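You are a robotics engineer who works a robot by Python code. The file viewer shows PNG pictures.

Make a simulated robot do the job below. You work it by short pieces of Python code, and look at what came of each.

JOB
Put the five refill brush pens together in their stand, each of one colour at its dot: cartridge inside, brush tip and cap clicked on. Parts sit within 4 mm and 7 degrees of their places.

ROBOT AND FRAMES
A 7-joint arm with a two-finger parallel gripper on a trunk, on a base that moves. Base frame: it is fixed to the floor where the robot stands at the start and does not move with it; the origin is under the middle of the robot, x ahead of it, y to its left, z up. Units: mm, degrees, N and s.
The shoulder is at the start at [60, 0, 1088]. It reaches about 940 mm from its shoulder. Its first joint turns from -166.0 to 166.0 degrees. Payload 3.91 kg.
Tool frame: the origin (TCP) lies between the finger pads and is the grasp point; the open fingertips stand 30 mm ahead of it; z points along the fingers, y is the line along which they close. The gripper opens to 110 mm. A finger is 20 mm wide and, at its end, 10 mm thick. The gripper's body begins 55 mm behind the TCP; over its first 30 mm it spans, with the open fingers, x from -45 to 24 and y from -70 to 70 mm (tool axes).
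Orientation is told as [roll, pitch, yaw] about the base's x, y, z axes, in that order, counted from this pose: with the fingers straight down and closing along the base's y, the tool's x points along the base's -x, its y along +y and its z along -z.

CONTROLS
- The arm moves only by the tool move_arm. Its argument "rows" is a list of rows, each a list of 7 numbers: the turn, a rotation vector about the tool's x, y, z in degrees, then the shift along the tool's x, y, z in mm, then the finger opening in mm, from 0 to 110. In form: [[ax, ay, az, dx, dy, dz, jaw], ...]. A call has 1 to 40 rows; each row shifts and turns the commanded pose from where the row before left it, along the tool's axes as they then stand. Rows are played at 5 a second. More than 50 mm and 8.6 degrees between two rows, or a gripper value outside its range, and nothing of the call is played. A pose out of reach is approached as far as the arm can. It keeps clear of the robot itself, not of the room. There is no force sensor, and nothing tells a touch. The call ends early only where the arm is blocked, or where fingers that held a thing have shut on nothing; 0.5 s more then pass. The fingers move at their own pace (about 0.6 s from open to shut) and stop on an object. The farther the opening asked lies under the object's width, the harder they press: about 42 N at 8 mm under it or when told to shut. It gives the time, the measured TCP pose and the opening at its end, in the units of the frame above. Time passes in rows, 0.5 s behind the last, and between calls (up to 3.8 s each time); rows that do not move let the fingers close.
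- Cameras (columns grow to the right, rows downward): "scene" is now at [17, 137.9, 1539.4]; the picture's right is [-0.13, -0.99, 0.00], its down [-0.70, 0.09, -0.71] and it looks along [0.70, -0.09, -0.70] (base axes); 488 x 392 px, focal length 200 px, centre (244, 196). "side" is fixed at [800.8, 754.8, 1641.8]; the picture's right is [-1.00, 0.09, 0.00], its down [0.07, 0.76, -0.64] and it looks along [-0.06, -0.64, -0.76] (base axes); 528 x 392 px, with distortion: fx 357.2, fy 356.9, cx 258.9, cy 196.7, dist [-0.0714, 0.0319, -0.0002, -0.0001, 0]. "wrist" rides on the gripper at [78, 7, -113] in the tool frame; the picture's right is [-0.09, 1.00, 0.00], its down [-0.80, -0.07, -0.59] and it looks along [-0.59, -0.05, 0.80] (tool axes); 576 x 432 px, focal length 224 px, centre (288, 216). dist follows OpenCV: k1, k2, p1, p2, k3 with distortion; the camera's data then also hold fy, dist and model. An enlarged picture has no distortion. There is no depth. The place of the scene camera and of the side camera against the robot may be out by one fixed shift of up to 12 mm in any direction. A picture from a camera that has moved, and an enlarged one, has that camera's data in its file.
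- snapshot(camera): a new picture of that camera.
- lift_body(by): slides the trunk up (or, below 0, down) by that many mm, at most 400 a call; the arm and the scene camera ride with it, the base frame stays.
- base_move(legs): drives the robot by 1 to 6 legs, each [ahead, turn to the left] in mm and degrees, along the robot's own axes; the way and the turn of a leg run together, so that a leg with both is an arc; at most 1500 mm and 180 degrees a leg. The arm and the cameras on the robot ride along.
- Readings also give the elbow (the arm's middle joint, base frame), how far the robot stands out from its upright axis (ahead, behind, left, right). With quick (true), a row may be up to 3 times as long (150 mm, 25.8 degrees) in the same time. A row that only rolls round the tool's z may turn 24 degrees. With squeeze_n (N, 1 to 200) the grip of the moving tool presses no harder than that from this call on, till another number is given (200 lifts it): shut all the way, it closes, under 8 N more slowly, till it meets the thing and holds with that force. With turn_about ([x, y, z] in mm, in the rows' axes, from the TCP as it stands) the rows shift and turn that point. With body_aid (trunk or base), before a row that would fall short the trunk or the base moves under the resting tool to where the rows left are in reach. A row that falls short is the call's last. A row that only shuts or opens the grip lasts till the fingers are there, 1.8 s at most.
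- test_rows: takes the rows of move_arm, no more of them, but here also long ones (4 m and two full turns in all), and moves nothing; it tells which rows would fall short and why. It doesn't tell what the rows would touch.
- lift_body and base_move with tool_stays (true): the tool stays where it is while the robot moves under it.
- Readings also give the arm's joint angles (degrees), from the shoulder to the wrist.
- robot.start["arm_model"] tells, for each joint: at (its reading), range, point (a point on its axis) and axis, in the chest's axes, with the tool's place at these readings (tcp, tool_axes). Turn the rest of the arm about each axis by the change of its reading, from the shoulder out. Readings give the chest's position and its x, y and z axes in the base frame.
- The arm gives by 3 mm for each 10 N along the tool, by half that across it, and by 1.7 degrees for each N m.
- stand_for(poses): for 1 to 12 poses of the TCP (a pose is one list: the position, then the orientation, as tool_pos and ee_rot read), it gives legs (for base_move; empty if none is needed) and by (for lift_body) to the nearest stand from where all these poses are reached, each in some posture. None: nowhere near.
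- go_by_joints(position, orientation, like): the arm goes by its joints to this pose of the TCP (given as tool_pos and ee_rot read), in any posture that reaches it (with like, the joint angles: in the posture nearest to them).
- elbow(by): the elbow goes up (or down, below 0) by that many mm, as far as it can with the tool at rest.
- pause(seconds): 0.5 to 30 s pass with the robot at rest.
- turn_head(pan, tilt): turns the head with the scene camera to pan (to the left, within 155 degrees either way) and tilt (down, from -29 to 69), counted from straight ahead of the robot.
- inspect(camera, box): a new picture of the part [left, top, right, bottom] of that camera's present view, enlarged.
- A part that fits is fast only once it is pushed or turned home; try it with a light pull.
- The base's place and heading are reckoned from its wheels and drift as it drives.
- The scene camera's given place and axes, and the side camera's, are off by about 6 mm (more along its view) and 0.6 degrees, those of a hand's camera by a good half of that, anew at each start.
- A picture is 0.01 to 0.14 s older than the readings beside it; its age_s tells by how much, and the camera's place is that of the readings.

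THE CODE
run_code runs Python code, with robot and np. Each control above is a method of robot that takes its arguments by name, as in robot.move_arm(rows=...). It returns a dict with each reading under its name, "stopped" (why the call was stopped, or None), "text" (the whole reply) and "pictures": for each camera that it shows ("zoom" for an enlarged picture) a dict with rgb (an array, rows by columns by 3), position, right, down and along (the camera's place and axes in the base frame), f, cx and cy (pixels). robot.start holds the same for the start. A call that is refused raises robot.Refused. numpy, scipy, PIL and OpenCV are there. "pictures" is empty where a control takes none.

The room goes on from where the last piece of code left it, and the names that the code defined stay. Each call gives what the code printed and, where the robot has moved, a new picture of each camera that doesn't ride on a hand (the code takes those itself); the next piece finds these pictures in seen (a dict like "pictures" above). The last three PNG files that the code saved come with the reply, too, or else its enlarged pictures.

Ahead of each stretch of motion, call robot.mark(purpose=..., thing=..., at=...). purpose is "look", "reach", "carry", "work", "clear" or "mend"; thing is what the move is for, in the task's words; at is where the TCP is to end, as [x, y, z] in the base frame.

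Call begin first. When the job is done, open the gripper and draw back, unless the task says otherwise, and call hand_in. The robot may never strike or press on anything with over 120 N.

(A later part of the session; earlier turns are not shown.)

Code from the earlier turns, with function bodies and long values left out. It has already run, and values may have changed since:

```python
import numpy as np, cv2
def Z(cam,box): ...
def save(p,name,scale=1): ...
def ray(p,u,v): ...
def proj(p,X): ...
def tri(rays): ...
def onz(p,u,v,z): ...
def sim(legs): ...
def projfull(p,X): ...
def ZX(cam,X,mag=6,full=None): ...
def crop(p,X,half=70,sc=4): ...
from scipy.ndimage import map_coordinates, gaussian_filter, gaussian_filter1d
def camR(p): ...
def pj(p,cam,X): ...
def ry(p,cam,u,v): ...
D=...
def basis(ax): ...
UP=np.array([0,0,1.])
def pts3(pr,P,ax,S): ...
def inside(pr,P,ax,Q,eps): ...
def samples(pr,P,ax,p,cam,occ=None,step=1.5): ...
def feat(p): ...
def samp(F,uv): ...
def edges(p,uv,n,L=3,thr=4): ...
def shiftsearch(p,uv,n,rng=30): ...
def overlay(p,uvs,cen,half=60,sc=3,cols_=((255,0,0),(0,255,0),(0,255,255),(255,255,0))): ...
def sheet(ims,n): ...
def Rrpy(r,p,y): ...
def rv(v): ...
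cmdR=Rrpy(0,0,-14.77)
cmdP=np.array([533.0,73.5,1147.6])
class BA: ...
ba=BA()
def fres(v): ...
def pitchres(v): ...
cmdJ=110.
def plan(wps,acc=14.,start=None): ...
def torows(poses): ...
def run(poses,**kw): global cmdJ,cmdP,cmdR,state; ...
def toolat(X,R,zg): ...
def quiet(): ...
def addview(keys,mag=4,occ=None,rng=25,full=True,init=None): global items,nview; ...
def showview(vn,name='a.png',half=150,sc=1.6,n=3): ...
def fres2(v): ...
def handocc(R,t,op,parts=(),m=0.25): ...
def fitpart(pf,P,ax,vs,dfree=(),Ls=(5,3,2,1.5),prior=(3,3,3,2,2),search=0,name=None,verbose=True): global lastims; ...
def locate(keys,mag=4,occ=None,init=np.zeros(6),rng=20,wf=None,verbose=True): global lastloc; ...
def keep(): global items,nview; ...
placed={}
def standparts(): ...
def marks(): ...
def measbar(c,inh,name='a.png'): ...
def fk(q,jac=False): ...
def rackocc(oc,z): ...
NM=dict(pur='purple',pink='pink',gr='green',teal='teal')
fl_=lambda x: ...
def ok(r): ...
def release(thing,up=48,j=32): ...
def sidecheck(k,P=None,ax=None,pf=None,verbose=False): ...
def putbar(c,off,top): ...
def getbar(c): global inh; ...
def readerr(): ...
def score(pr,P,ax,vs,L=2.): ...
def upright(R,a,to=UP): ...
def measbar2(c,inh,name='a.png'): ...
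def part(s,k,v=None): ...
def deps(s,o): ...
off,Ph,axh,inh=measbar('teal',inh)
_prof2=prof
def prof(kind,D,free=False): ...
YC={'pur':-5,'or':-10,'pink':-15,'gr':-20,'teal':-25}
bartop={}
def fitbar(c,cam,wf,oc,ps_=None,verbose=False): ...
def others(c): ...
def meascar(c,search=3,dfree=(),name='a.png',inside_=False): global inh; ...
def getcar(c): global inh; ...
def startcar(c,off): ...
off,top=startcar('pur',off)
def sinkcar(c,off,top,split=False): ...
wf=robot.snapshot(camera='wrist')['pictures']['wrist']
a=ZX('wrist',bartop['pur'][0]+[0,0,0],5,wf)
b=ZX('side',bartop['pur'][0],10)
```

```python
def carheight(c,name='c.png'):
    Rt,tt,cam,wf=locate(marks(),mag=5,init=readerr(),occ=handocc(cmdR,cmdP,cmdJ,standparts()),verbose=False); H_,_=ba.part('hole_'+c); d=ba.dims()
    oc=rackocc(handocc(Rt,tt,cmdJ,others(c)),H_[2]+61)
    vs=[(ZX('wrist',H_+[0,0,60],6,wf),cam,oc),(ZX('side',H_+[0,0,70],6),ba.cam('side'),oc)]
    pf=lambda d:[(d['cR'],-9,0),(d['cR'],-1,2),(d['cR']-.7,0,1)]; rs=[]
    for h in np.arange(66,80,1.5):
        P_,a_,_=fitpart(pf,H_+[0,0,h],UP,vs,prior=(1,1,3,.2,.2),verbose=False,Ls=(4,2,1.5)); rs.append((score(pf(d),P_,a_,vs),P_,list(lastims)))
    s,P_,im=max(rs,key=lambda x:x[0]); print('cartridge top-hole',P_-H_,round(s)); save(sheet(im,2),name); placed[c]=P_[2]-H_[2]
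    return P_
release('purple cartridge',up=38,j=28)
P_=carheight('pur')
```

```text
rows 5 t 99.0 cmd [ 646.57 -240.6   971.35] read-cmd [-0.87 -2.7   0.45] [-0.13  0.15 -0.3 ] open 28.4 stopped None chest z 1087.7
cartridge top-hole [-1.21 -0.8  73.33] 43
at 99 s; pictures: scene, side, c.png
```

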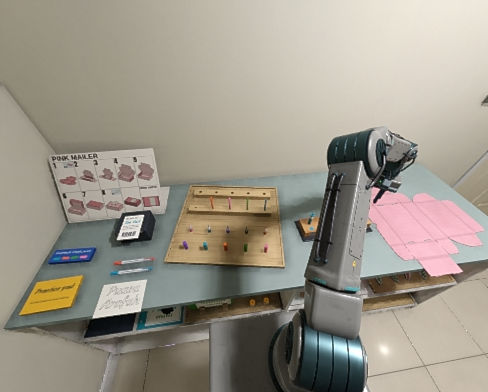

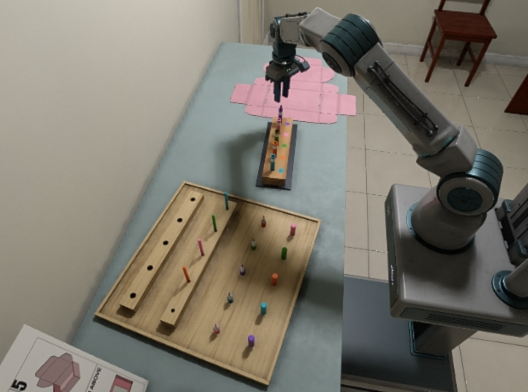

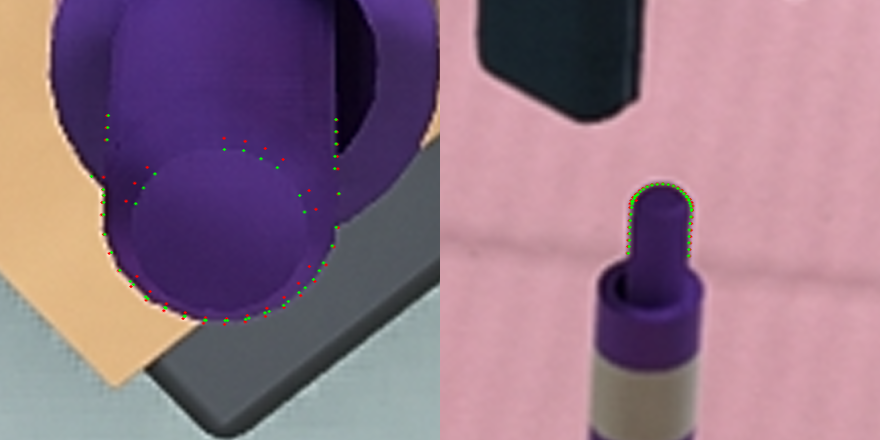

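```python
getcar('pink')
off,top=meascar('pink')
assert np.hypot(*off[:2])<4.5 and 2<off[2]<12
off,top=startcar('pink',off)
```

```text
side check car_pink [-0.2  -0.12 -0.  ] [-0.04 -0.21]
rows 21 t 104.6 cmd [905.57 272.44 921.28] read-cmd [ 2.23 -1.44  2.02] [-0.04  0.22 -0.1 ] open 6.4 stopped None chest z 1088.0
rows 20 t 108.9 cmd [ 658.04 -183.33 1022.75] read-cmd [ 0.46 -2.77  0.55] [-0.29 -0.13 -0.1 ] open 6.4 stopped None chest z 1087.6
hand err [-0.12  0.05 -0.1  -0.45 -0.49  0.47] {'dot_or': 0.07, 'dot_gr': 0.11, 'dot_pink': 0.12, 'dot_pur': 0.06}
fit [ 656.42 -182.45 1006.32   -0.39    0.2 ] sd [0.04 0.07 0.13 0.04 0.05] med 0.21 n [170, 163]
barrel top-hole [ 0.27  0.15 60.03] [-0.18  0.2 ]
foot-barrel [-1.52  0.69  8.76] top-barrel [ -2.2    1.03 106.56] in tool [ 1.83  0.08 16.9 ]
rows 5 t 110.2 cmd [ 659.34 -184.08 1009.99] read-cmd [ 0.26 -1.42 -0.39] [-0.14  0.01 -0.1 ] open 6.4 stopped None chest z 1087.6
hand err [-0.1   0.03 -0.13 -0.35  0.65 -1.12] {'dot_or': 0.09, 'dot_gr': 0.1, 'dot_pink': 0.1, 'dot_pur': 0.06}
fit [ 658.   -182.29  991.97   -0.27    0.08] sd [0.07 0.11 3.   0.06 0.11] med 0.18 n [125, 131]
barrel top-hole [ 0.21  0.16 60.  ] [-0.31  0.21]
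foot-barrel [-0.1   1.05 -5.56] top-barrel [-0.55  1.19 92.24] in tool [ 1.54  0.06 16.9 ]
at 110 s; pictures: scene, side, a.png, b.png
```

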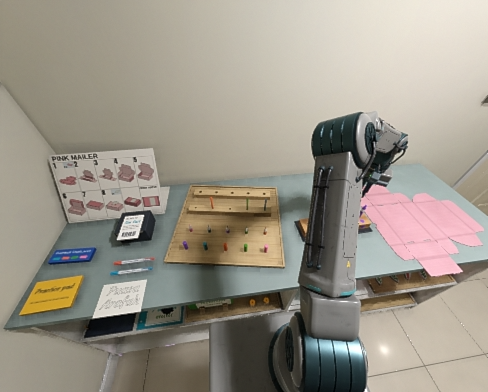

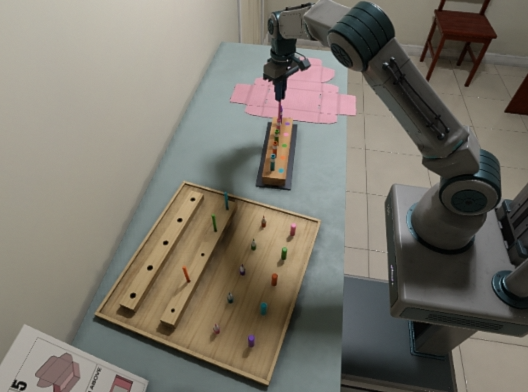

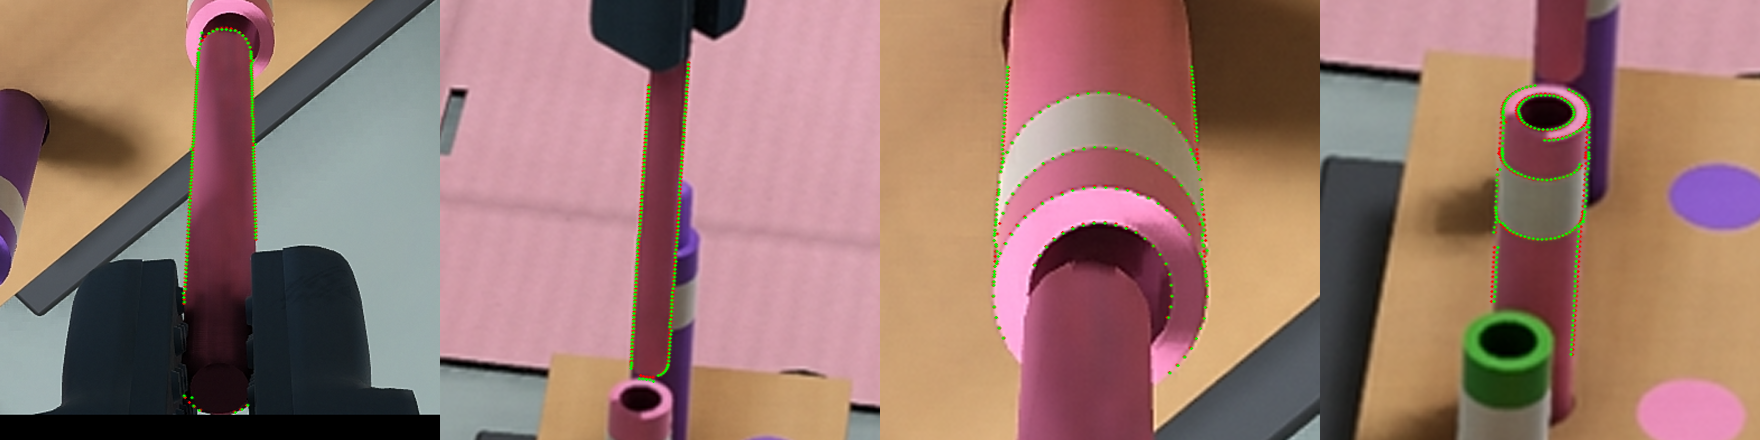

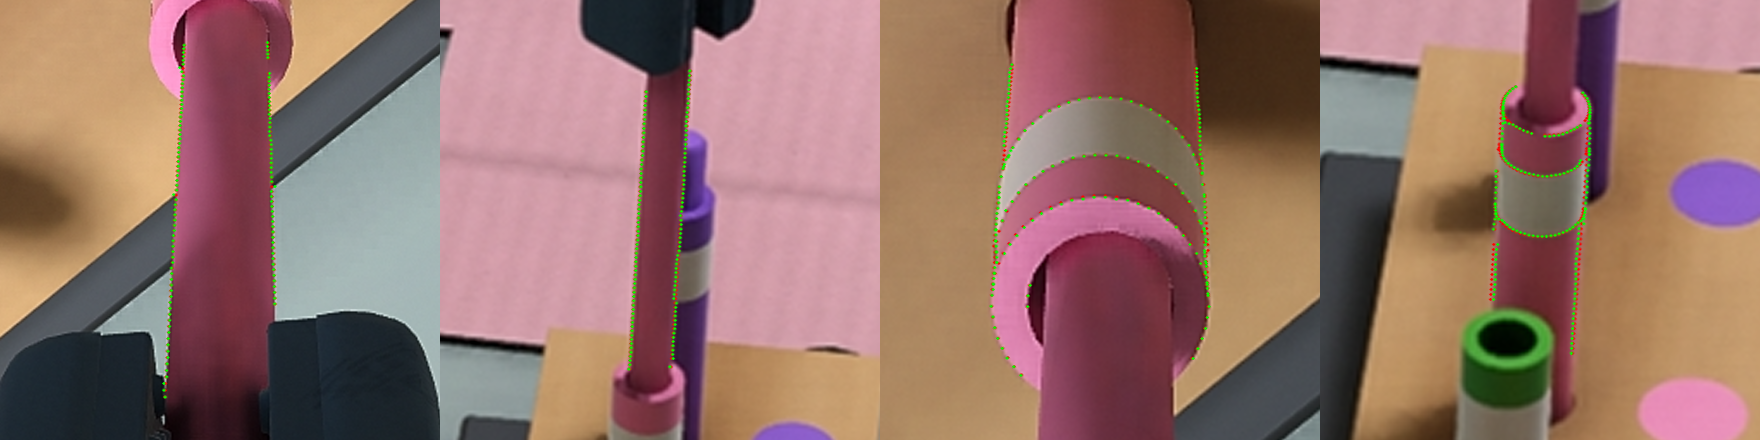

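```python
def finishcar(c):
    sinkcar(c,off,top); release(NM[c]+' cartridge',up=38,j=28); P_=carheight(c); assert abs(placed[c]-73.6)<2
def begincar(c):
    getcar(c); off,top=meascar(c)
    assert np.hypot(*off[:2])<4.5 and 2<off[2]<12
    return startcar(c,off)
finishcar('pink')
off,top=begincar('gr')
```

```text
rows 9 t 112.4 cmd [ 659.76 -185.23  933.35] read-cmd [-0.16 -2.17  0.45] [-0.22 -0.06 -0.1 ] open 6.5 stopped None chest z 1087.3
rows 5 t 114.1 cmd [ 659.76 -185.23  971.35] read-cmd [ 0.44 -2.77  0.65] [-0.22 -0.06 -0.1 ] open 28.2 stopped None chest z 1087.3
cartridge top-hole [ 0.48 -1.08 73.82] 42
side check car_gr [-0.26 -0.23 -0.  ] [0.   0.04]
rows 18 t 119.7 cmd [872.34 199.97 921.28] read-cmd [ 0.46 -2.17  1.12] [ 0.15 -0.16 -0.2 ] open 6.2 stopped None chest z 1087.5
rows 17 t 123.3 cmd [ 670.46 -126.82 1021.85] read-cmd [ 1.84 -2.58  1.45] [0.29 0.13 0.1 ] open 6.1 stopped None chest z 1087.9
hand err [ 0.22 -0.09 -0.08  1.04 -1.53  1.39] {'dot_teal': 0.12, 'dot_or': 0.07, 'dot_gr': 0.1, 'dot_pink': 0.15, 'dot_pur': 0.07}
fit [ 672.2  -129.1  1007.61    0.14   -0.86] sd [0.06 0.1  0.11 0.05 0.09] med 0.14 n [149, 161]
barrel top-hole [ 0.17 -0.26 59.76] [-0.22  0.14]
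foot-barrel [ 1.03 -0.26 10.33] top-barrel [  1.27  -1.72 108.13] in tool [-1.05 -0.04 15.63]
rows 6 t 124.9 cmd [ 669.66 -126.93 1007.51] read-cmd [ 0.94 -4.27  0.89] [0.29 0.13 0.1 ] open 6.1 stopped None chest z 1087.9
hand err [ 0.2  -0.08 -0.1   0.74 -1.63  0.7 ] {'dot_teal': 0.09, 'dot_or': 0.07, 'dot_gr': 0.1, 'dot_pink': 0.11, 'dot_pur': 0.06}
fit [ 670.85 -128.95  992.6     0.1    -0.69] sd [0.06 0.12 3.   0.06 0.11] med 0.11 n [119, 127]
barrel top-hole [ 0.21 -0.26 59.73] [-0.21  0.13]
foot-barrel [-0.3  -0.41 -4.65] top-barrel [-0.12 -1.57 93.15] in tool [-0.62  0.02 15.62]
at 125 s; pictures: scene, side, c.png, a.png, b.png
```

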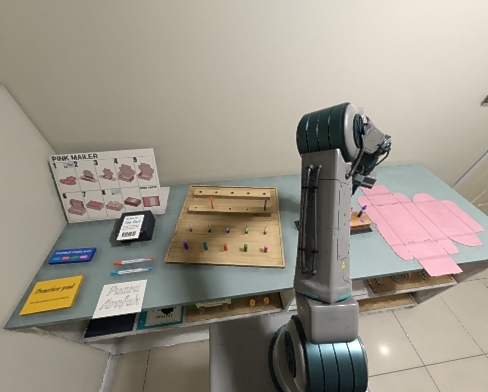

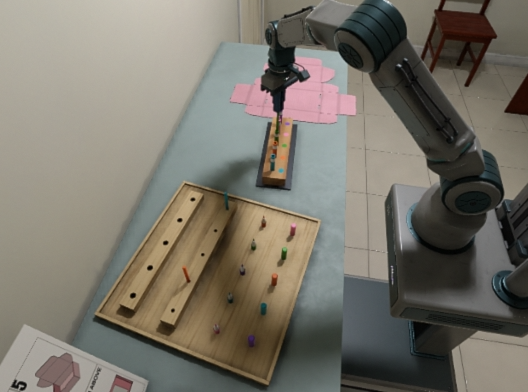

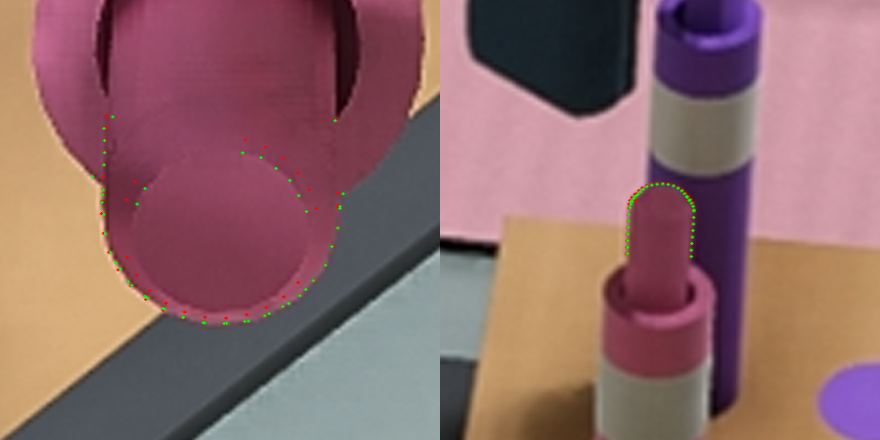

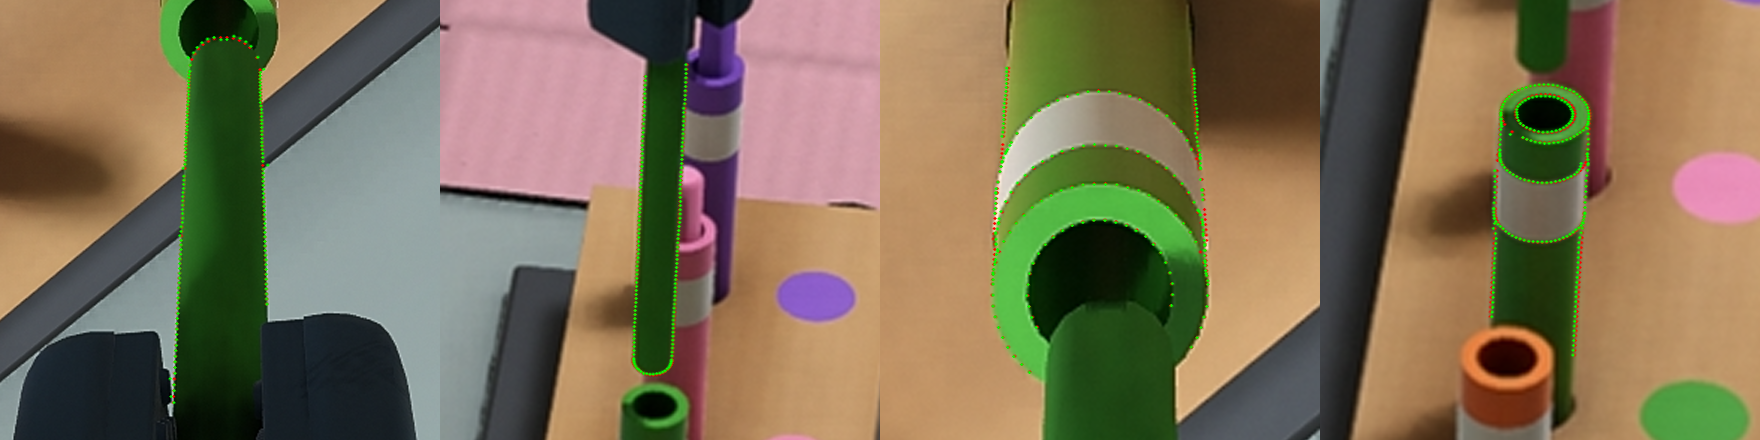

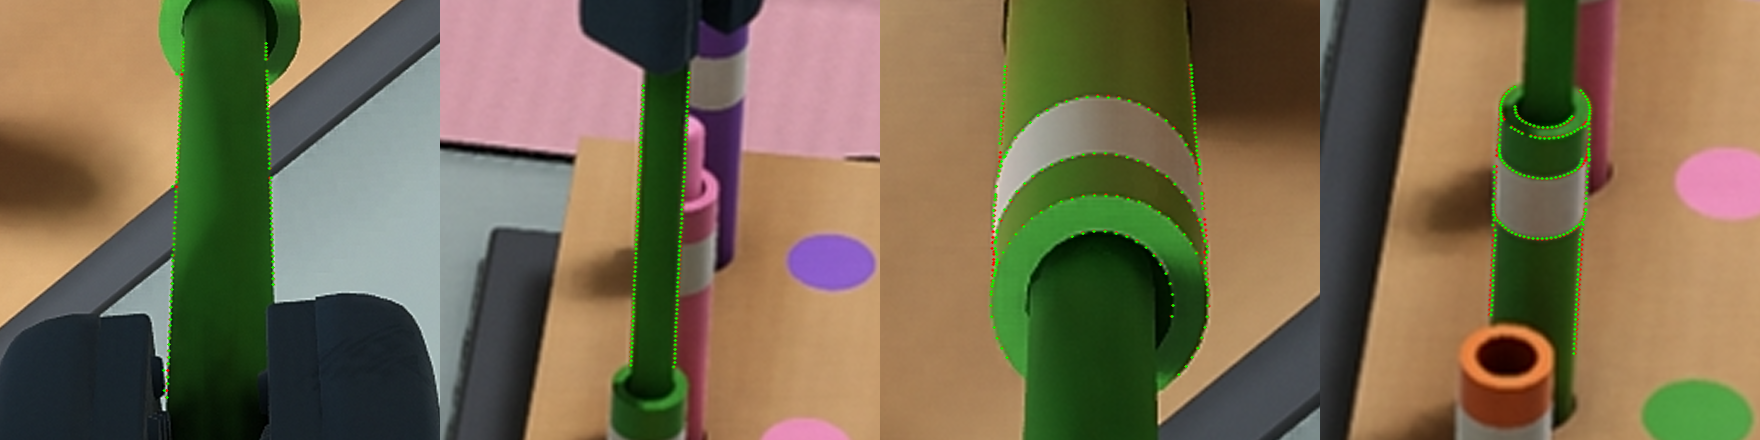

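```python
finishcar('gr')
off,top=begincar('or')
```

```text
rows 9 t 127.0 cmd [ 669.84 -125.71  931.25] read-cmd [ 1.86 -2.89  0.55] [0.22 0.06 0.1 ] open 6.1 stopped None chest z 1087.8
rows 5 t 128.6 cmd [ 669.84 -125.71  969.25] read-cmd [-0.04 -3.09 -0.25] [ 0.22  0.06 -0.1 ] open 28.5 stopped None chest z 1087.8
cartridge top-hole [-0.24  0.93 73.29] 43
side check car_or [-0.9   1.58  0.  ] [ 0.06 -0.27]
rows 20 t 134.0 cmd [938.97 345.08 921.28] read-cmd [ 2.43 -3.68  2.72] [-0.35 -0.24 -0.  ] open 7.1 stopped None chest z 1087.5
rows 20 t 138.3 cmd [ 682.91  -70.25 1023.45] read-cmd [-0.21 -1.55  1.05] [-0.08 -0.21  0.1 ] open 6.5 stopped None chest z 1088.1
hand err [ 0.04 -0.02  0.    0.11 -0.6   2.18] {'dot_teal': 0.07, 'dot_or': 0.09, 'dot_gr': 0.12, 'dot_pink': 0.15, 'dot_pur': 0.06}
fit [ 680.2   -67.5  1009.01   -0.33    0.05] sd [0.04 0.07 0.11 0.04 0.06] med 0.51 n [177, 176]
barrel top-hole [-0.13 -0.27 60.09] [0.02 0.07]
foot-barrel [-2.31  3.23 11.4 ] top-barrel [ -2.88   3.32 109.2 ] in tool [ 4.37  0.13 16.62]
rows 6 t 139.9 cmd [ 685.16  -73.58 1008.05] read-cmd [-0.16 -4.12  7.05] [-0.31 -0.55  0.1 ] open 6.5 stopped None chest z 1087.8
hand err [-0.19 -0.03 -0.03  0.98 -2.11  7.37] {'dot_teal': 0.07, 'dot_or': 0.1, 'dot_gr': 0.13, 'dot_pink': 0.11, 'dot_pur': 0.08}
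fit [683.15 -71.99 999.53  -0.67   0.93] sd [0.05 0.09 0.31 0.04 0.08] med 0.36 n [150, 166]
barrel top-hole [ 0.5  -0.83 59.78] [ 0.51 -0.31]
foot-barrel [ 0.58 -2.18  2.23] top-barrel [ -0.57  -0.6  100.03] in tool [ 4.8   0.28 15.88]
at 140 s; pictures: scene, side, c.png, a.png, b.png
```

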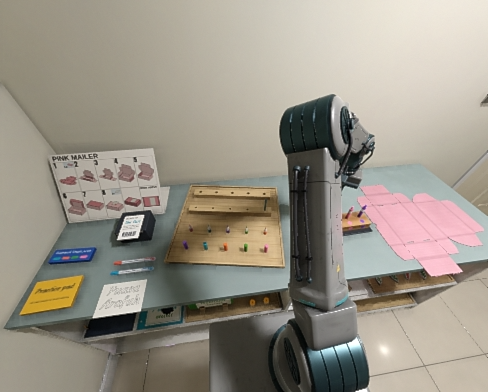

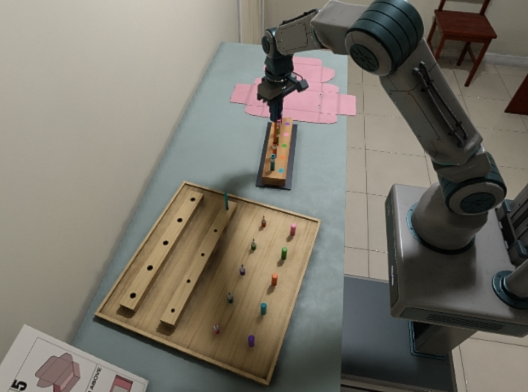

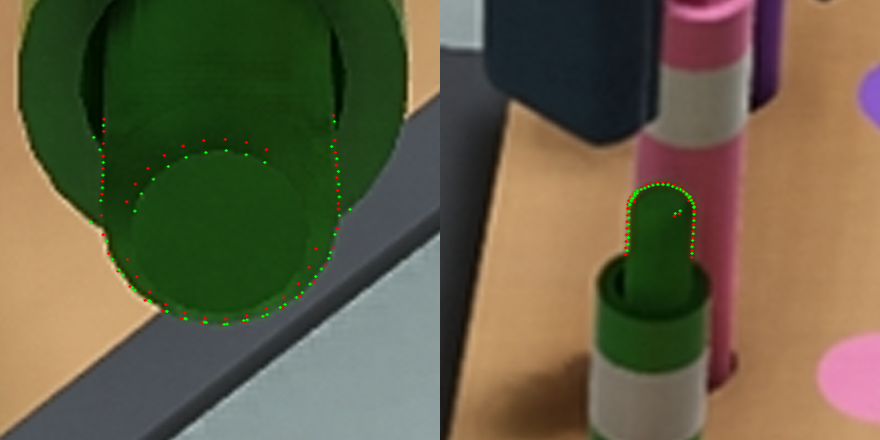

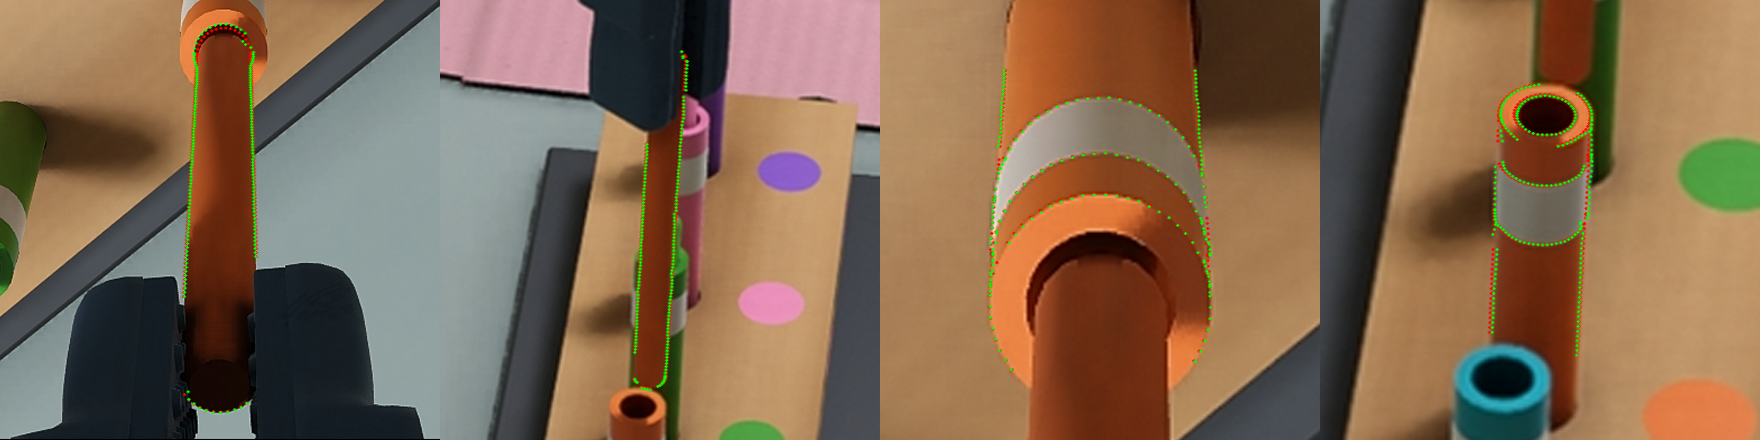

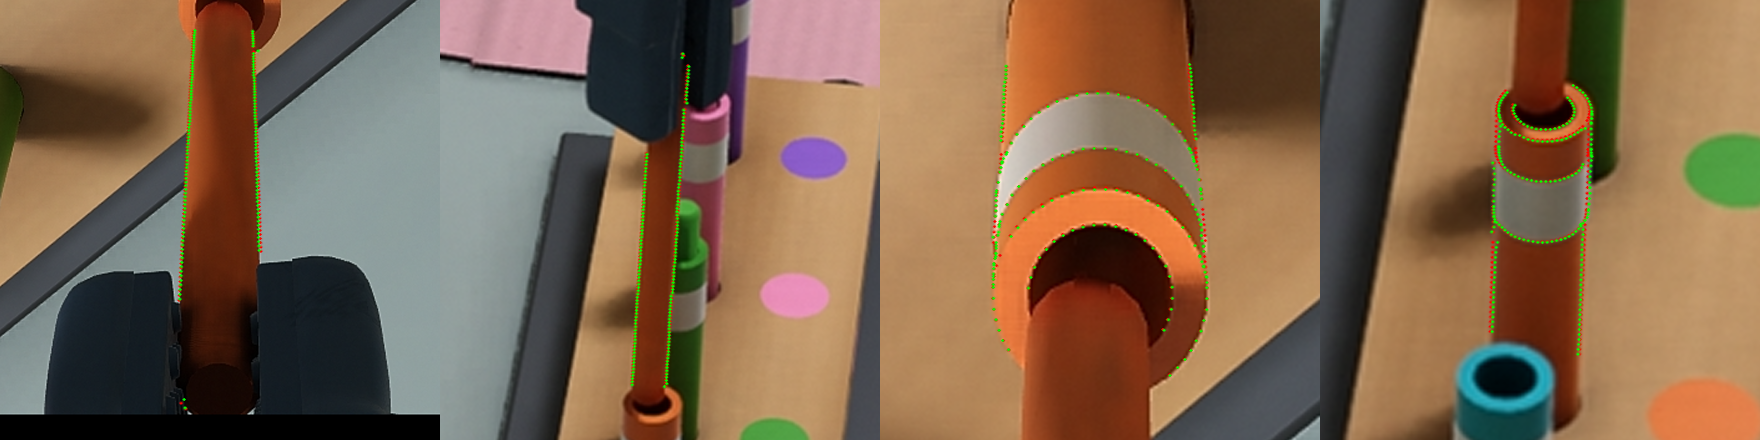

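```python
robot.mark(purpose='mend',thing='orange cartridge',at=fl_(ba.part('hole_or')[0]+[0,0,92]))
r=run(plan([dict(p=cmdP+[0,0,7],v=5),dict(p=cmdP+[-.3,1.0,8.5],v=2)]))
def robustfit(pf,P,ax,vs,starts,**kw):
    global lastims
    d=ba.dims(); rs=[]
    for o in starts:
        P_,a_,dd=fitpart(pf,P+o,ax,vs,verbose=False,**kw); d2=dict(d); d2.update(dd); rs.append((score(pf(d2),P_,a_,vs),P_,a_,dd,list(lastims)))
    rs.sort(key=lambda x:-x[0]); print('scores',[(round(x[0]),np.round(x[1]-rs[0][1],1).tolist()) for x in rs[:5]],'tilt',np.degrees(rs[0][2][:2]))
    lastims=rs[0][4]; return rs[0][1:4]
c='or'; e=readerr()
Rt,tt,cam,wf=locate(marks(),mag=6,rng=30,init=e,occ=handocc(cmdR,cmdP+e[3:],7,standparts()))
H_,_=ba.part('hole_'+c); Pn=tt+Rt@inh[0]; an=Rt@inh[1]
a=ZX('wrist',Pn-[0,0,45],6,wf); b=ZX('side',H_+[0,0,85],6)
save(np.hstack([overlay(a,[],pj(a,cam,H_+[0,0,65]),70,5),overlay(b,[],pj(b,ba.cam('side'),H_+[0,0,65]),35,10)]),'a.png')
```

```text
rows 3 t 141.0 cmd [ 684.86  -72.58 1016.55] read-cmd [ 0.64 -2.52  1.55] [-0.16 -0.28  0.1 ] open 6.5 stopped None chest z 1087.6
hand err [ 0.01 -0.05  0.03  0.25 -0.51  0.97] {'dot_teal': 0.08, 'dot_or': 0.07, 'dot_gr': 0.11, 'dot_pink': 0.14, 'dot_pur': 0.06}
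at 141 s; pictures: scene, side, a.png
```

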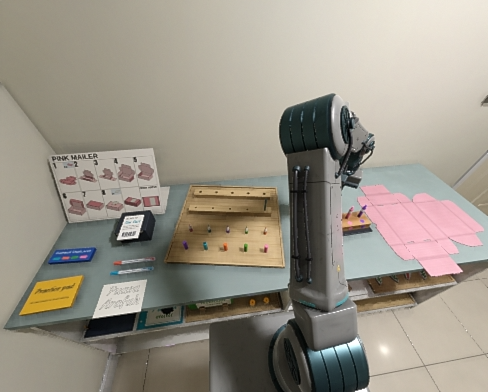

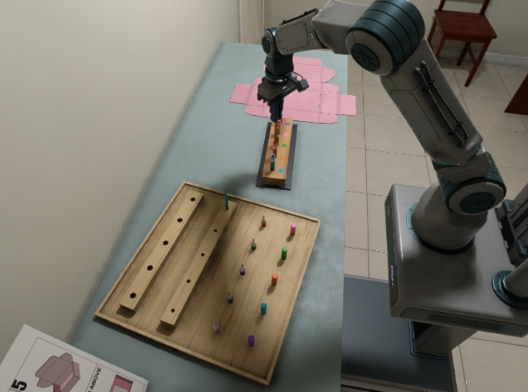

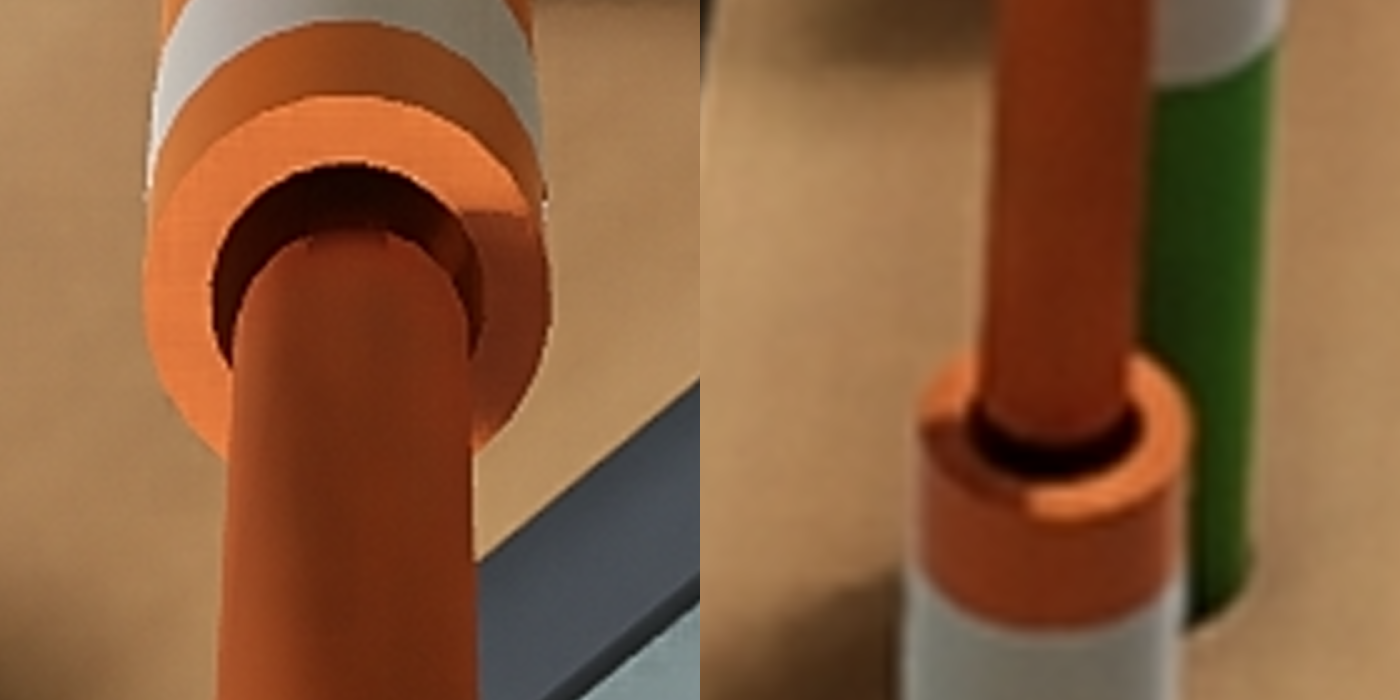

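```python
def meascar(c,search=3,name='a.png',inside_=False,**kw):
    global inh
    d=ba.dims(); e=readerr(); Pn=cmdP+e[3:]+cmdR@inh[0]; an=cmdR@inh[1]
    pf=lambda d:[(d['cR']-1,-d['cL'],2),(d['cR'],-d['cL']+1,2),(d['cR'],-1,2),(d['cR']-1,0,2)]
    Rt,tt,cam,wf=locate(marks(),mag=6,rng=30,init=e,occ=handocc(cmdR,cmdP+e[3:],7,[(pf(d),Pn,an)]+standparts()))
    Pn=tt+Rt@inh[0]; an=Rt@inh[1]; H_,_=ba.part('hole_'+c); oc=handocc(Rt,tt,7.6,others(c))
    if inside_: oc=rackocc(oc,H_[2]+62)
    ps_=ZX('side',H_+[0,0,85],6)
    vs=[(ZX('wrist',Pn-[0,0,45],6,wf),cam,oc),(ps_,ba.cam('side'),oc)]
    Ph,axh,_=robustfit(lambda d:[(d['cR'],-d['cL']+5,0),(d['cR'],-12,0)],Pn,an,vs,[Rt[:,0]*x for x in ((-3,-1.5,0,1.5,3) if search else (0,))],prior=(3,3,.01,1.5,1.5))
    im=list(lastims)
    if not inside_:
        zs=np.arange(-5,5.1,.25); sc=[score(pf(d),Ph+axh*z,axh,vs) for z in zs]; z=zs[np.argmax(gaussian_filter1d(sc,1))]; print('dz',z); Ph=Ph+axh*z
    Q,a_=fitbar(c,cam,wf,handocc(Rt,tt,7.6,others(c)+[(pf(d),Ph,axh)]),ps_)
    save(sheet(im+lastims,4),name)
    off=Ph-axh*d['cL']-Q; inh=(Rt.T@(Ph-tt),Rt.T@axh)
    print('foot-barrel',off,'top-barrel',Ph-Q,'in tool',inh[0])
    return off,Ph-Q
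off,top=meascar('or')
if np.hypot(*off[:2])<1.2:
    p1=cmdP+np.r_[-.7*off[:2],-1.5]
    r=run(plan([dict(p=p1,v=2),dict(p=p1+[0,0,-off[2]-2.5],v=3)]))
    off,top=meascar('or',search=0,inside_=True,name='b.png')
```

```text
hand err [ 0.01 -0.05  0.03  0.25 -0.51  0.97] {'dot_teal': 0.09, 'dot_or': 0.08, 'dot_gr': 0.1, 'dot_pink': 0.14, 'dot_pur': 0.06}
scores [(169, [0.0, 0.0, 0.0]), (169, [-0.0, 0.0, -0.0]), (169, [-0.0, 0.0, -0.0]), (169, [-0.0, 0.0, -0.0]), (169, [-0.0, 0.0, -0.0])] tilt [-0.38  0.36]
dz -5.0
barrel top-hole [-0.15 -0.02 60.06] [0.05 0.05]
foot-barrel [-0.09  0.39 -0.95] top-barrel [-0.75  1.01 96.85] in tool [ 4.5   0.27 20.88]
rows 2 t 141.5 cmd [ 684.93  -72.85 1013.5 ] read-cmd [-0.33 -2.45  2.2 ] [-0.01 -0.14  0.  ] open 6.5 stopped None chest z 1087.6
hand err [ 0.01 -0.02 -0.01 -0.05 -1.48  2.02] {'dot_teal': 0.09, 'dot_or': 0.09, 'dot_gr': 0.13, 'dot_pink': 0.13, 'dot_pur': 0.06}
scores [(177, [0.0, 0.0, 0.0])] tilt [-0.38  0.3 ]
barrel top-hole [-0.1  -0.2  59.98] [ 0.14 -0.09]
foot-barrel [ 0.09 -1.33 -2.87] top-barrel [-0.56 -0.81 94.93] in tool [ 3.61  0.11 20.88]
at 142 s; pictures: scene, side, a.png, b.png
```

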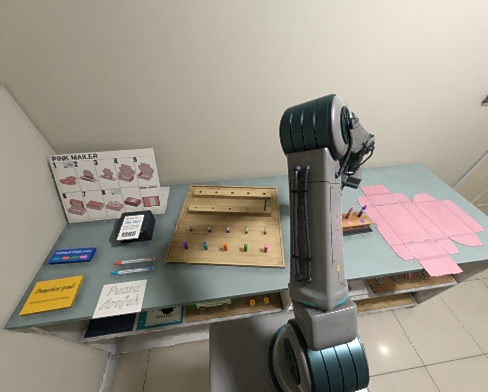

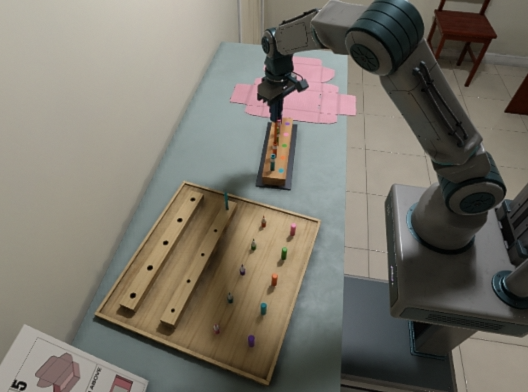

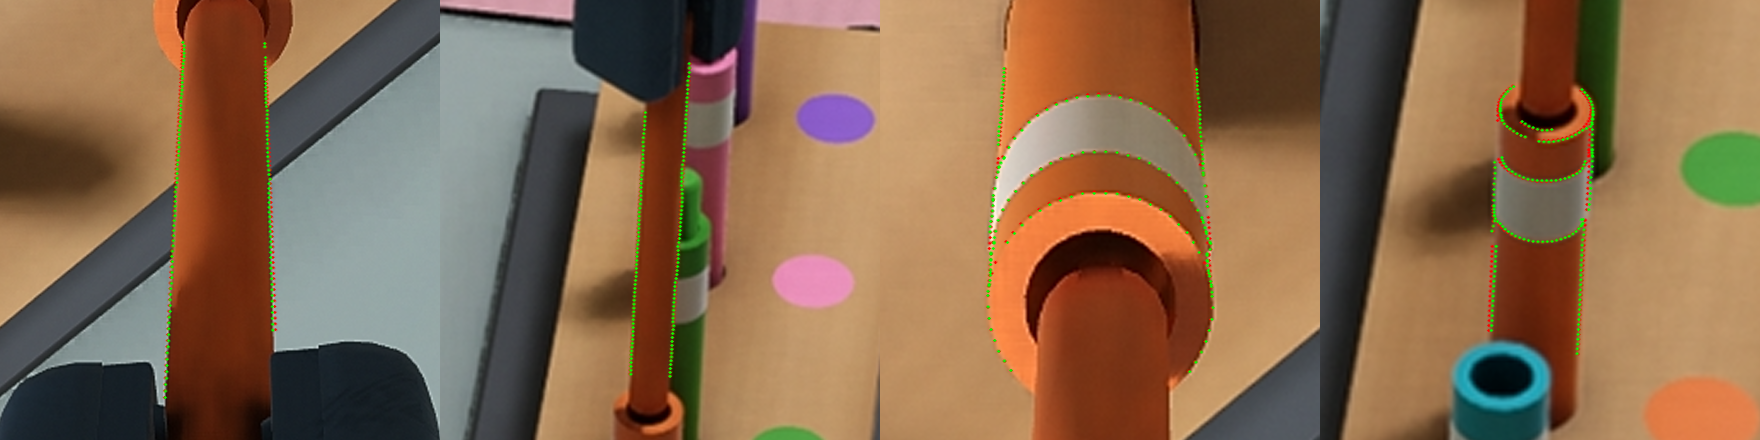

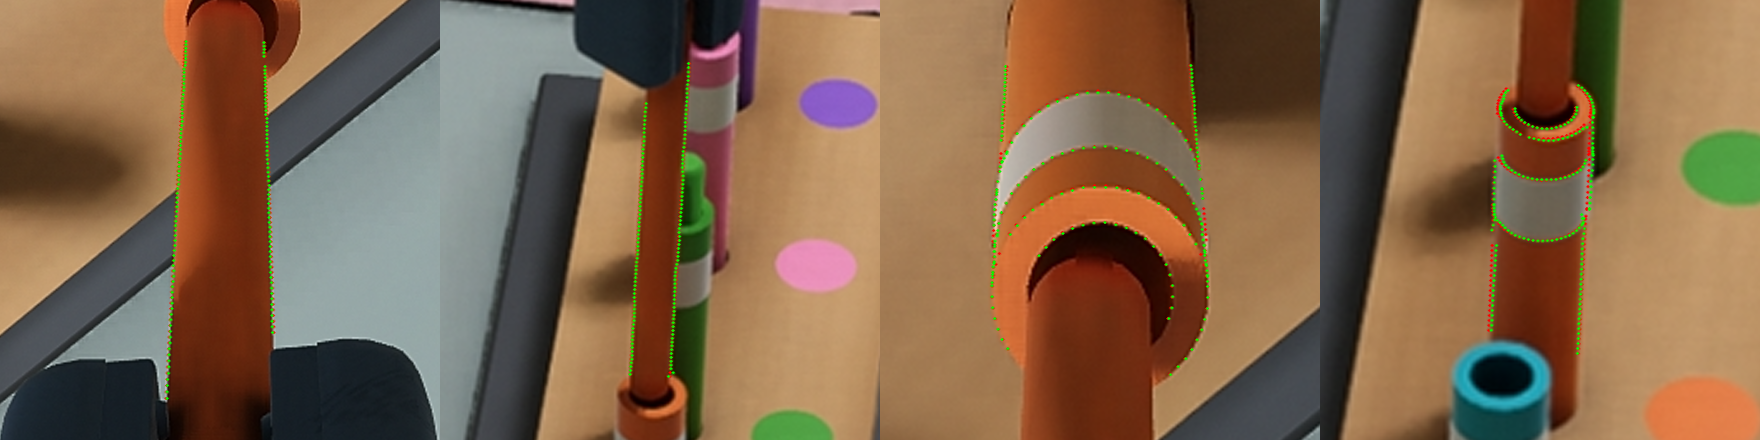

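```python
inh=(inh[0]*[1,1,0]+[0,0,18.],inh[1])
p0=cmdP.copy()
ps=[(p0+o,cmdR.copy(),0.) for o in np.array([[0,.4,.5],[0,.8,.3],[0,.9,-.7],[0,.9,-2.5],[0,.9,-4.5]])]
r=run(ps)
off,top=meascar('or',search=0,inside_=True,name='b.png')
```

```text
rows 5 t 142.8 cmd [ 684.93  -71.95 1009.  ] read-cmd [ 0.47 -2.95  2.5 ] [-0.01 -0.14  0.  ] open 6.5 stopped None chest z 1087.6
hand err [ 0.03 -0.06 -0.01  0.78 -1.51  2.45] {'dot_teal': 0.08, 'dot_or': 0.09, 'dot_gr': 0.13, 'dot_pink': 0.12, 'dot_pur': 0.07}
scores [(168, [0.0, 0.0, 0.0])] tilt [-0.39  0.33]
barrel top-hole [ 0.18 -0.3  60.06] [ 0.31 -0.18]
foot-barrel [ 0.44 -0.04 -4.14] top-barrel [-0.22  0.53 93.66] in tool [ 4.03  0.19 18.  ]
at 143 s; pictures: scene, side, b.png
```

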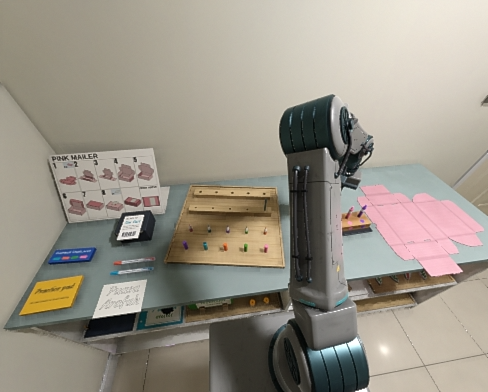

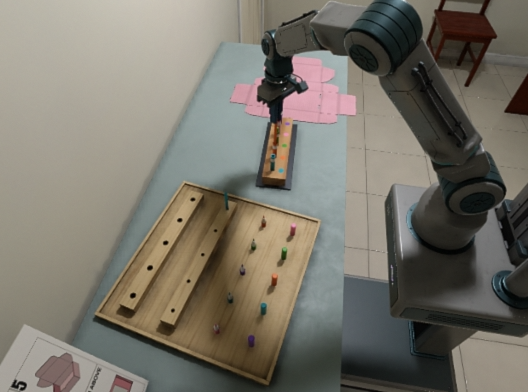

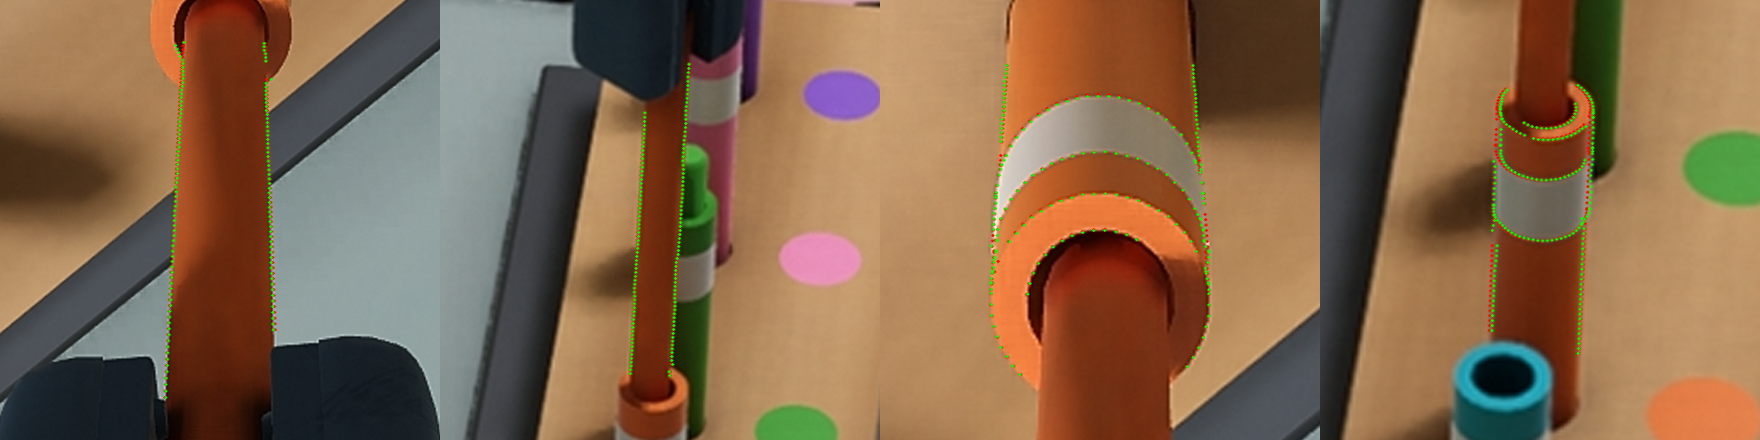

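```python
def sinkcar(c,off,top):
    zt_=cmdP[2]+min(lastloc[2][5],.7)-30; dz=zt_-bartop[c][0][2]-2.5; p0=cmdP.copy()
    A=p0-[off[0],off[1],12]; B=p0-[.7*top[0]+.3*off[0],.7*top[1]+.3*off[1],dz]
    r=run(plan([dict(p=A,v=6),dict(p=B+[0,0,8],v=14),dict(p=B,v=5)]))
    ok(r); assert readerr()[5]<4.5
def meascar(c,search=3,name='a.png',inside_=False,**kw):
    global inh
    d=ba.dims(); e=readerr(); Pn=cmdP+e[3:]+cmdR@inh[0]; an=cmdR@inh[1]
    pf=lambda d:[(d['cR']-1,-d['cL'],2),(d['cR'],-d['cL']+1,2),(d['cR'],-1,2),(d['cR']-1,0,2)]
    Rt,tt,cam,wf=locate(marks(),mag=6,rng=30,init=e,occ=handocc(cmdR,cmdP+e[3:],7,[(pf(d),Pn,an)]+standparts()))
    Pn=tt+Rt@inh[0]; an=Rt@inh[1]; H_,_=ba.part('hole_'+c); oc=handocc(Rt,tt,7.6,others(c))
    if inside_: oc=rackocc(oc,H_[2]+62)
    ps_=ZX('side',H_+[0,0,85],6)
    vs=[(ZX('wrist',Pn-[0,0,45],6,wf),cam,oc),(ps_,ba.cam('side'),oc)]
    Ph,axh,_=robustfit(lambda d:[(d['cR'],-d['cL']+5,0),(d['cR'],-12,0)],Pn,an,vs,[Rt[:,0]*x for x in ((-3,-1.5,0,1.5,3) if search else (0,))],prior=(3,3,.01,1.5,1.5))
    im=list(lastims)
    Q,a_=fitbar(c,cam,wf,handocc(Rt,tt,7.6,others(c)+[(pf(d),Ph,axh)]),ps_)
    save(sheet(im+lastims,4),name)
    off=Ph-axh*d['cL']-Q; inh=(Rt.T@(Ph-tt),Rt.T@axh)
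    print('foot-barrel',off,'top-barrel',Ph-Q,'in tool',inh[0])
    return off,Ph-Q
robot.mark(purpose='carry',thing='orange cartridge',at=fl_(ba.part('hole_or')[0]+[0,0,92]))
finishcar('or')
getcar('teal'); off,top=meascar('teal')
```

```text
rows 9 t 145.0 cmd [684.95 -72.31 931.59] read-cmd [ 0.65 -2.59  1.21] [-0.08 -0.21  0.1 ] open 6.5 stopped None chest z 1087.6
rows 5 t 146.6 cmd [684.95 -72.31 969.59] read-cmd [ 1.95 -2.19  2.71] [-0.08 -0.21  0.1 ] open 28.4 stopped None chest z 1087.7
cartridge top-hole [ 1.03 -0.15 74.15] 39
side check car_teal [-0.25 -0.28  0.  ] [ 0.05 -0.17]
rows 14 t 150.8 cmd [839.05 127.18 921.28] read-cmd [ 1.05 -2.98  1.32] [-0.04 -0.09  0.1 ] open 6.8 stopped None chest z 1087.0
rows 14 t 154.0 cmd [ 695.33  -13.68 1022.05] read-cmd [ 0.47 -4.32  1.35] [-0.01 -0.14  0.1 ] open 6.5 stopped None chest z 1088.2
hand err [-0.05 -0.03 -0.03  0.6  -1.69  2.08] {'dot_teal': 0.09, 'dot_or': 0.12, 'dot_gr': 0.11, 'dot_pink': 0.16, 'dot_pur': 0.06}
scores [(171, [0.0, 0.0, 0.0]), (171, [0.0, -0.0, 0.0]), (171, [0.0, -0.0, 0.0]), (171, [0.0, -0.0, 0.0]), (171, [0.0, -0.0, 0.0])] tilt [-0.21 -0.24]
barrel top-hole [-0.03  0.25 59.81] [-0.1   0.11]
foot-barrel [ 0.14 -0.51  9.46] top-barrel [ -0.22  -0.91 107.26] in tool [ 0.93  0.07 17.33]
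at 154 s; pictures: scene, side, c.png, a.png
```

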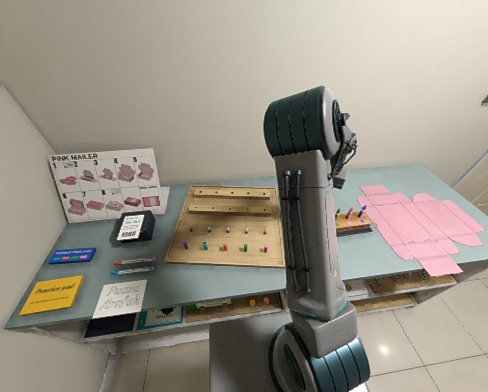

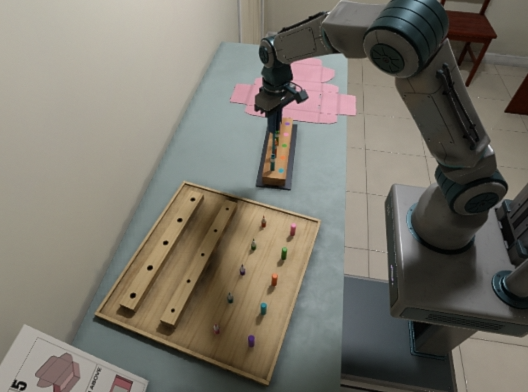

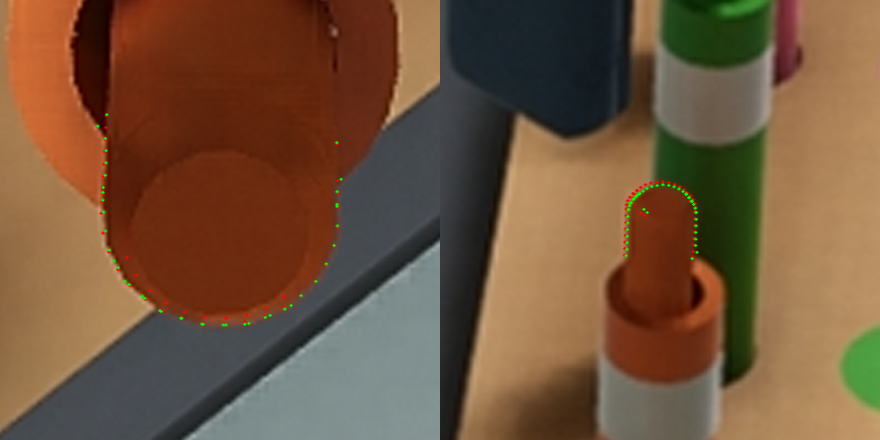

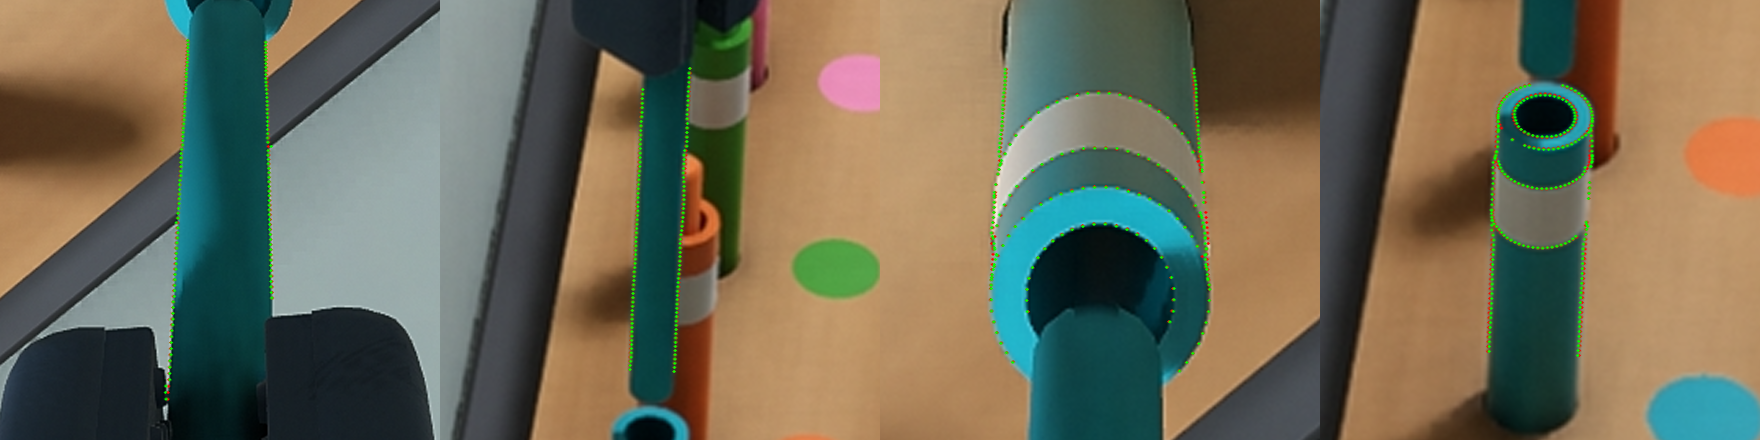

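```python
p1=cmdP+np.r_[-.85*off[:2],-(off[2]-2)]
r=run(plan([dict(p=p1,v=3),dict(p=p1+[0,0,-5.5],v=3)])); ok(r)
off,top=meascar('teal',search=0,inside_=True,name='b.png')
```

```text
rows 5 t 155.2 cmd [ 695.21  -13.25 1009.09] read-cmd [-0.11 -2.65  2.11] [-0.01 -0.14  0.1 ] open 6.5 stopped None chest z 1088.2
hand err [-0.04 -0.02 -0.03  0.36 -0.4   2.88] {'dot_teal': 0.07, 'dot_or': 0.1, 'dot_gr': 0.1, 'dot_pink': 0.17, 'dot_pur': 0.07}
scores [(161, [0.0, 0.0, 0.0])] tilt [-0.22 -0.12]
barrel top-hole [-0.01  0.27 59.83] [-0.1   0.13]
foot-barrel [-0.13  0.87 -2.72] top-barrel [-0.51  0.66 95.08] in tool [ 0.76  0.06 17.33]
at 155 s; pictures: scene, side, b.png
```

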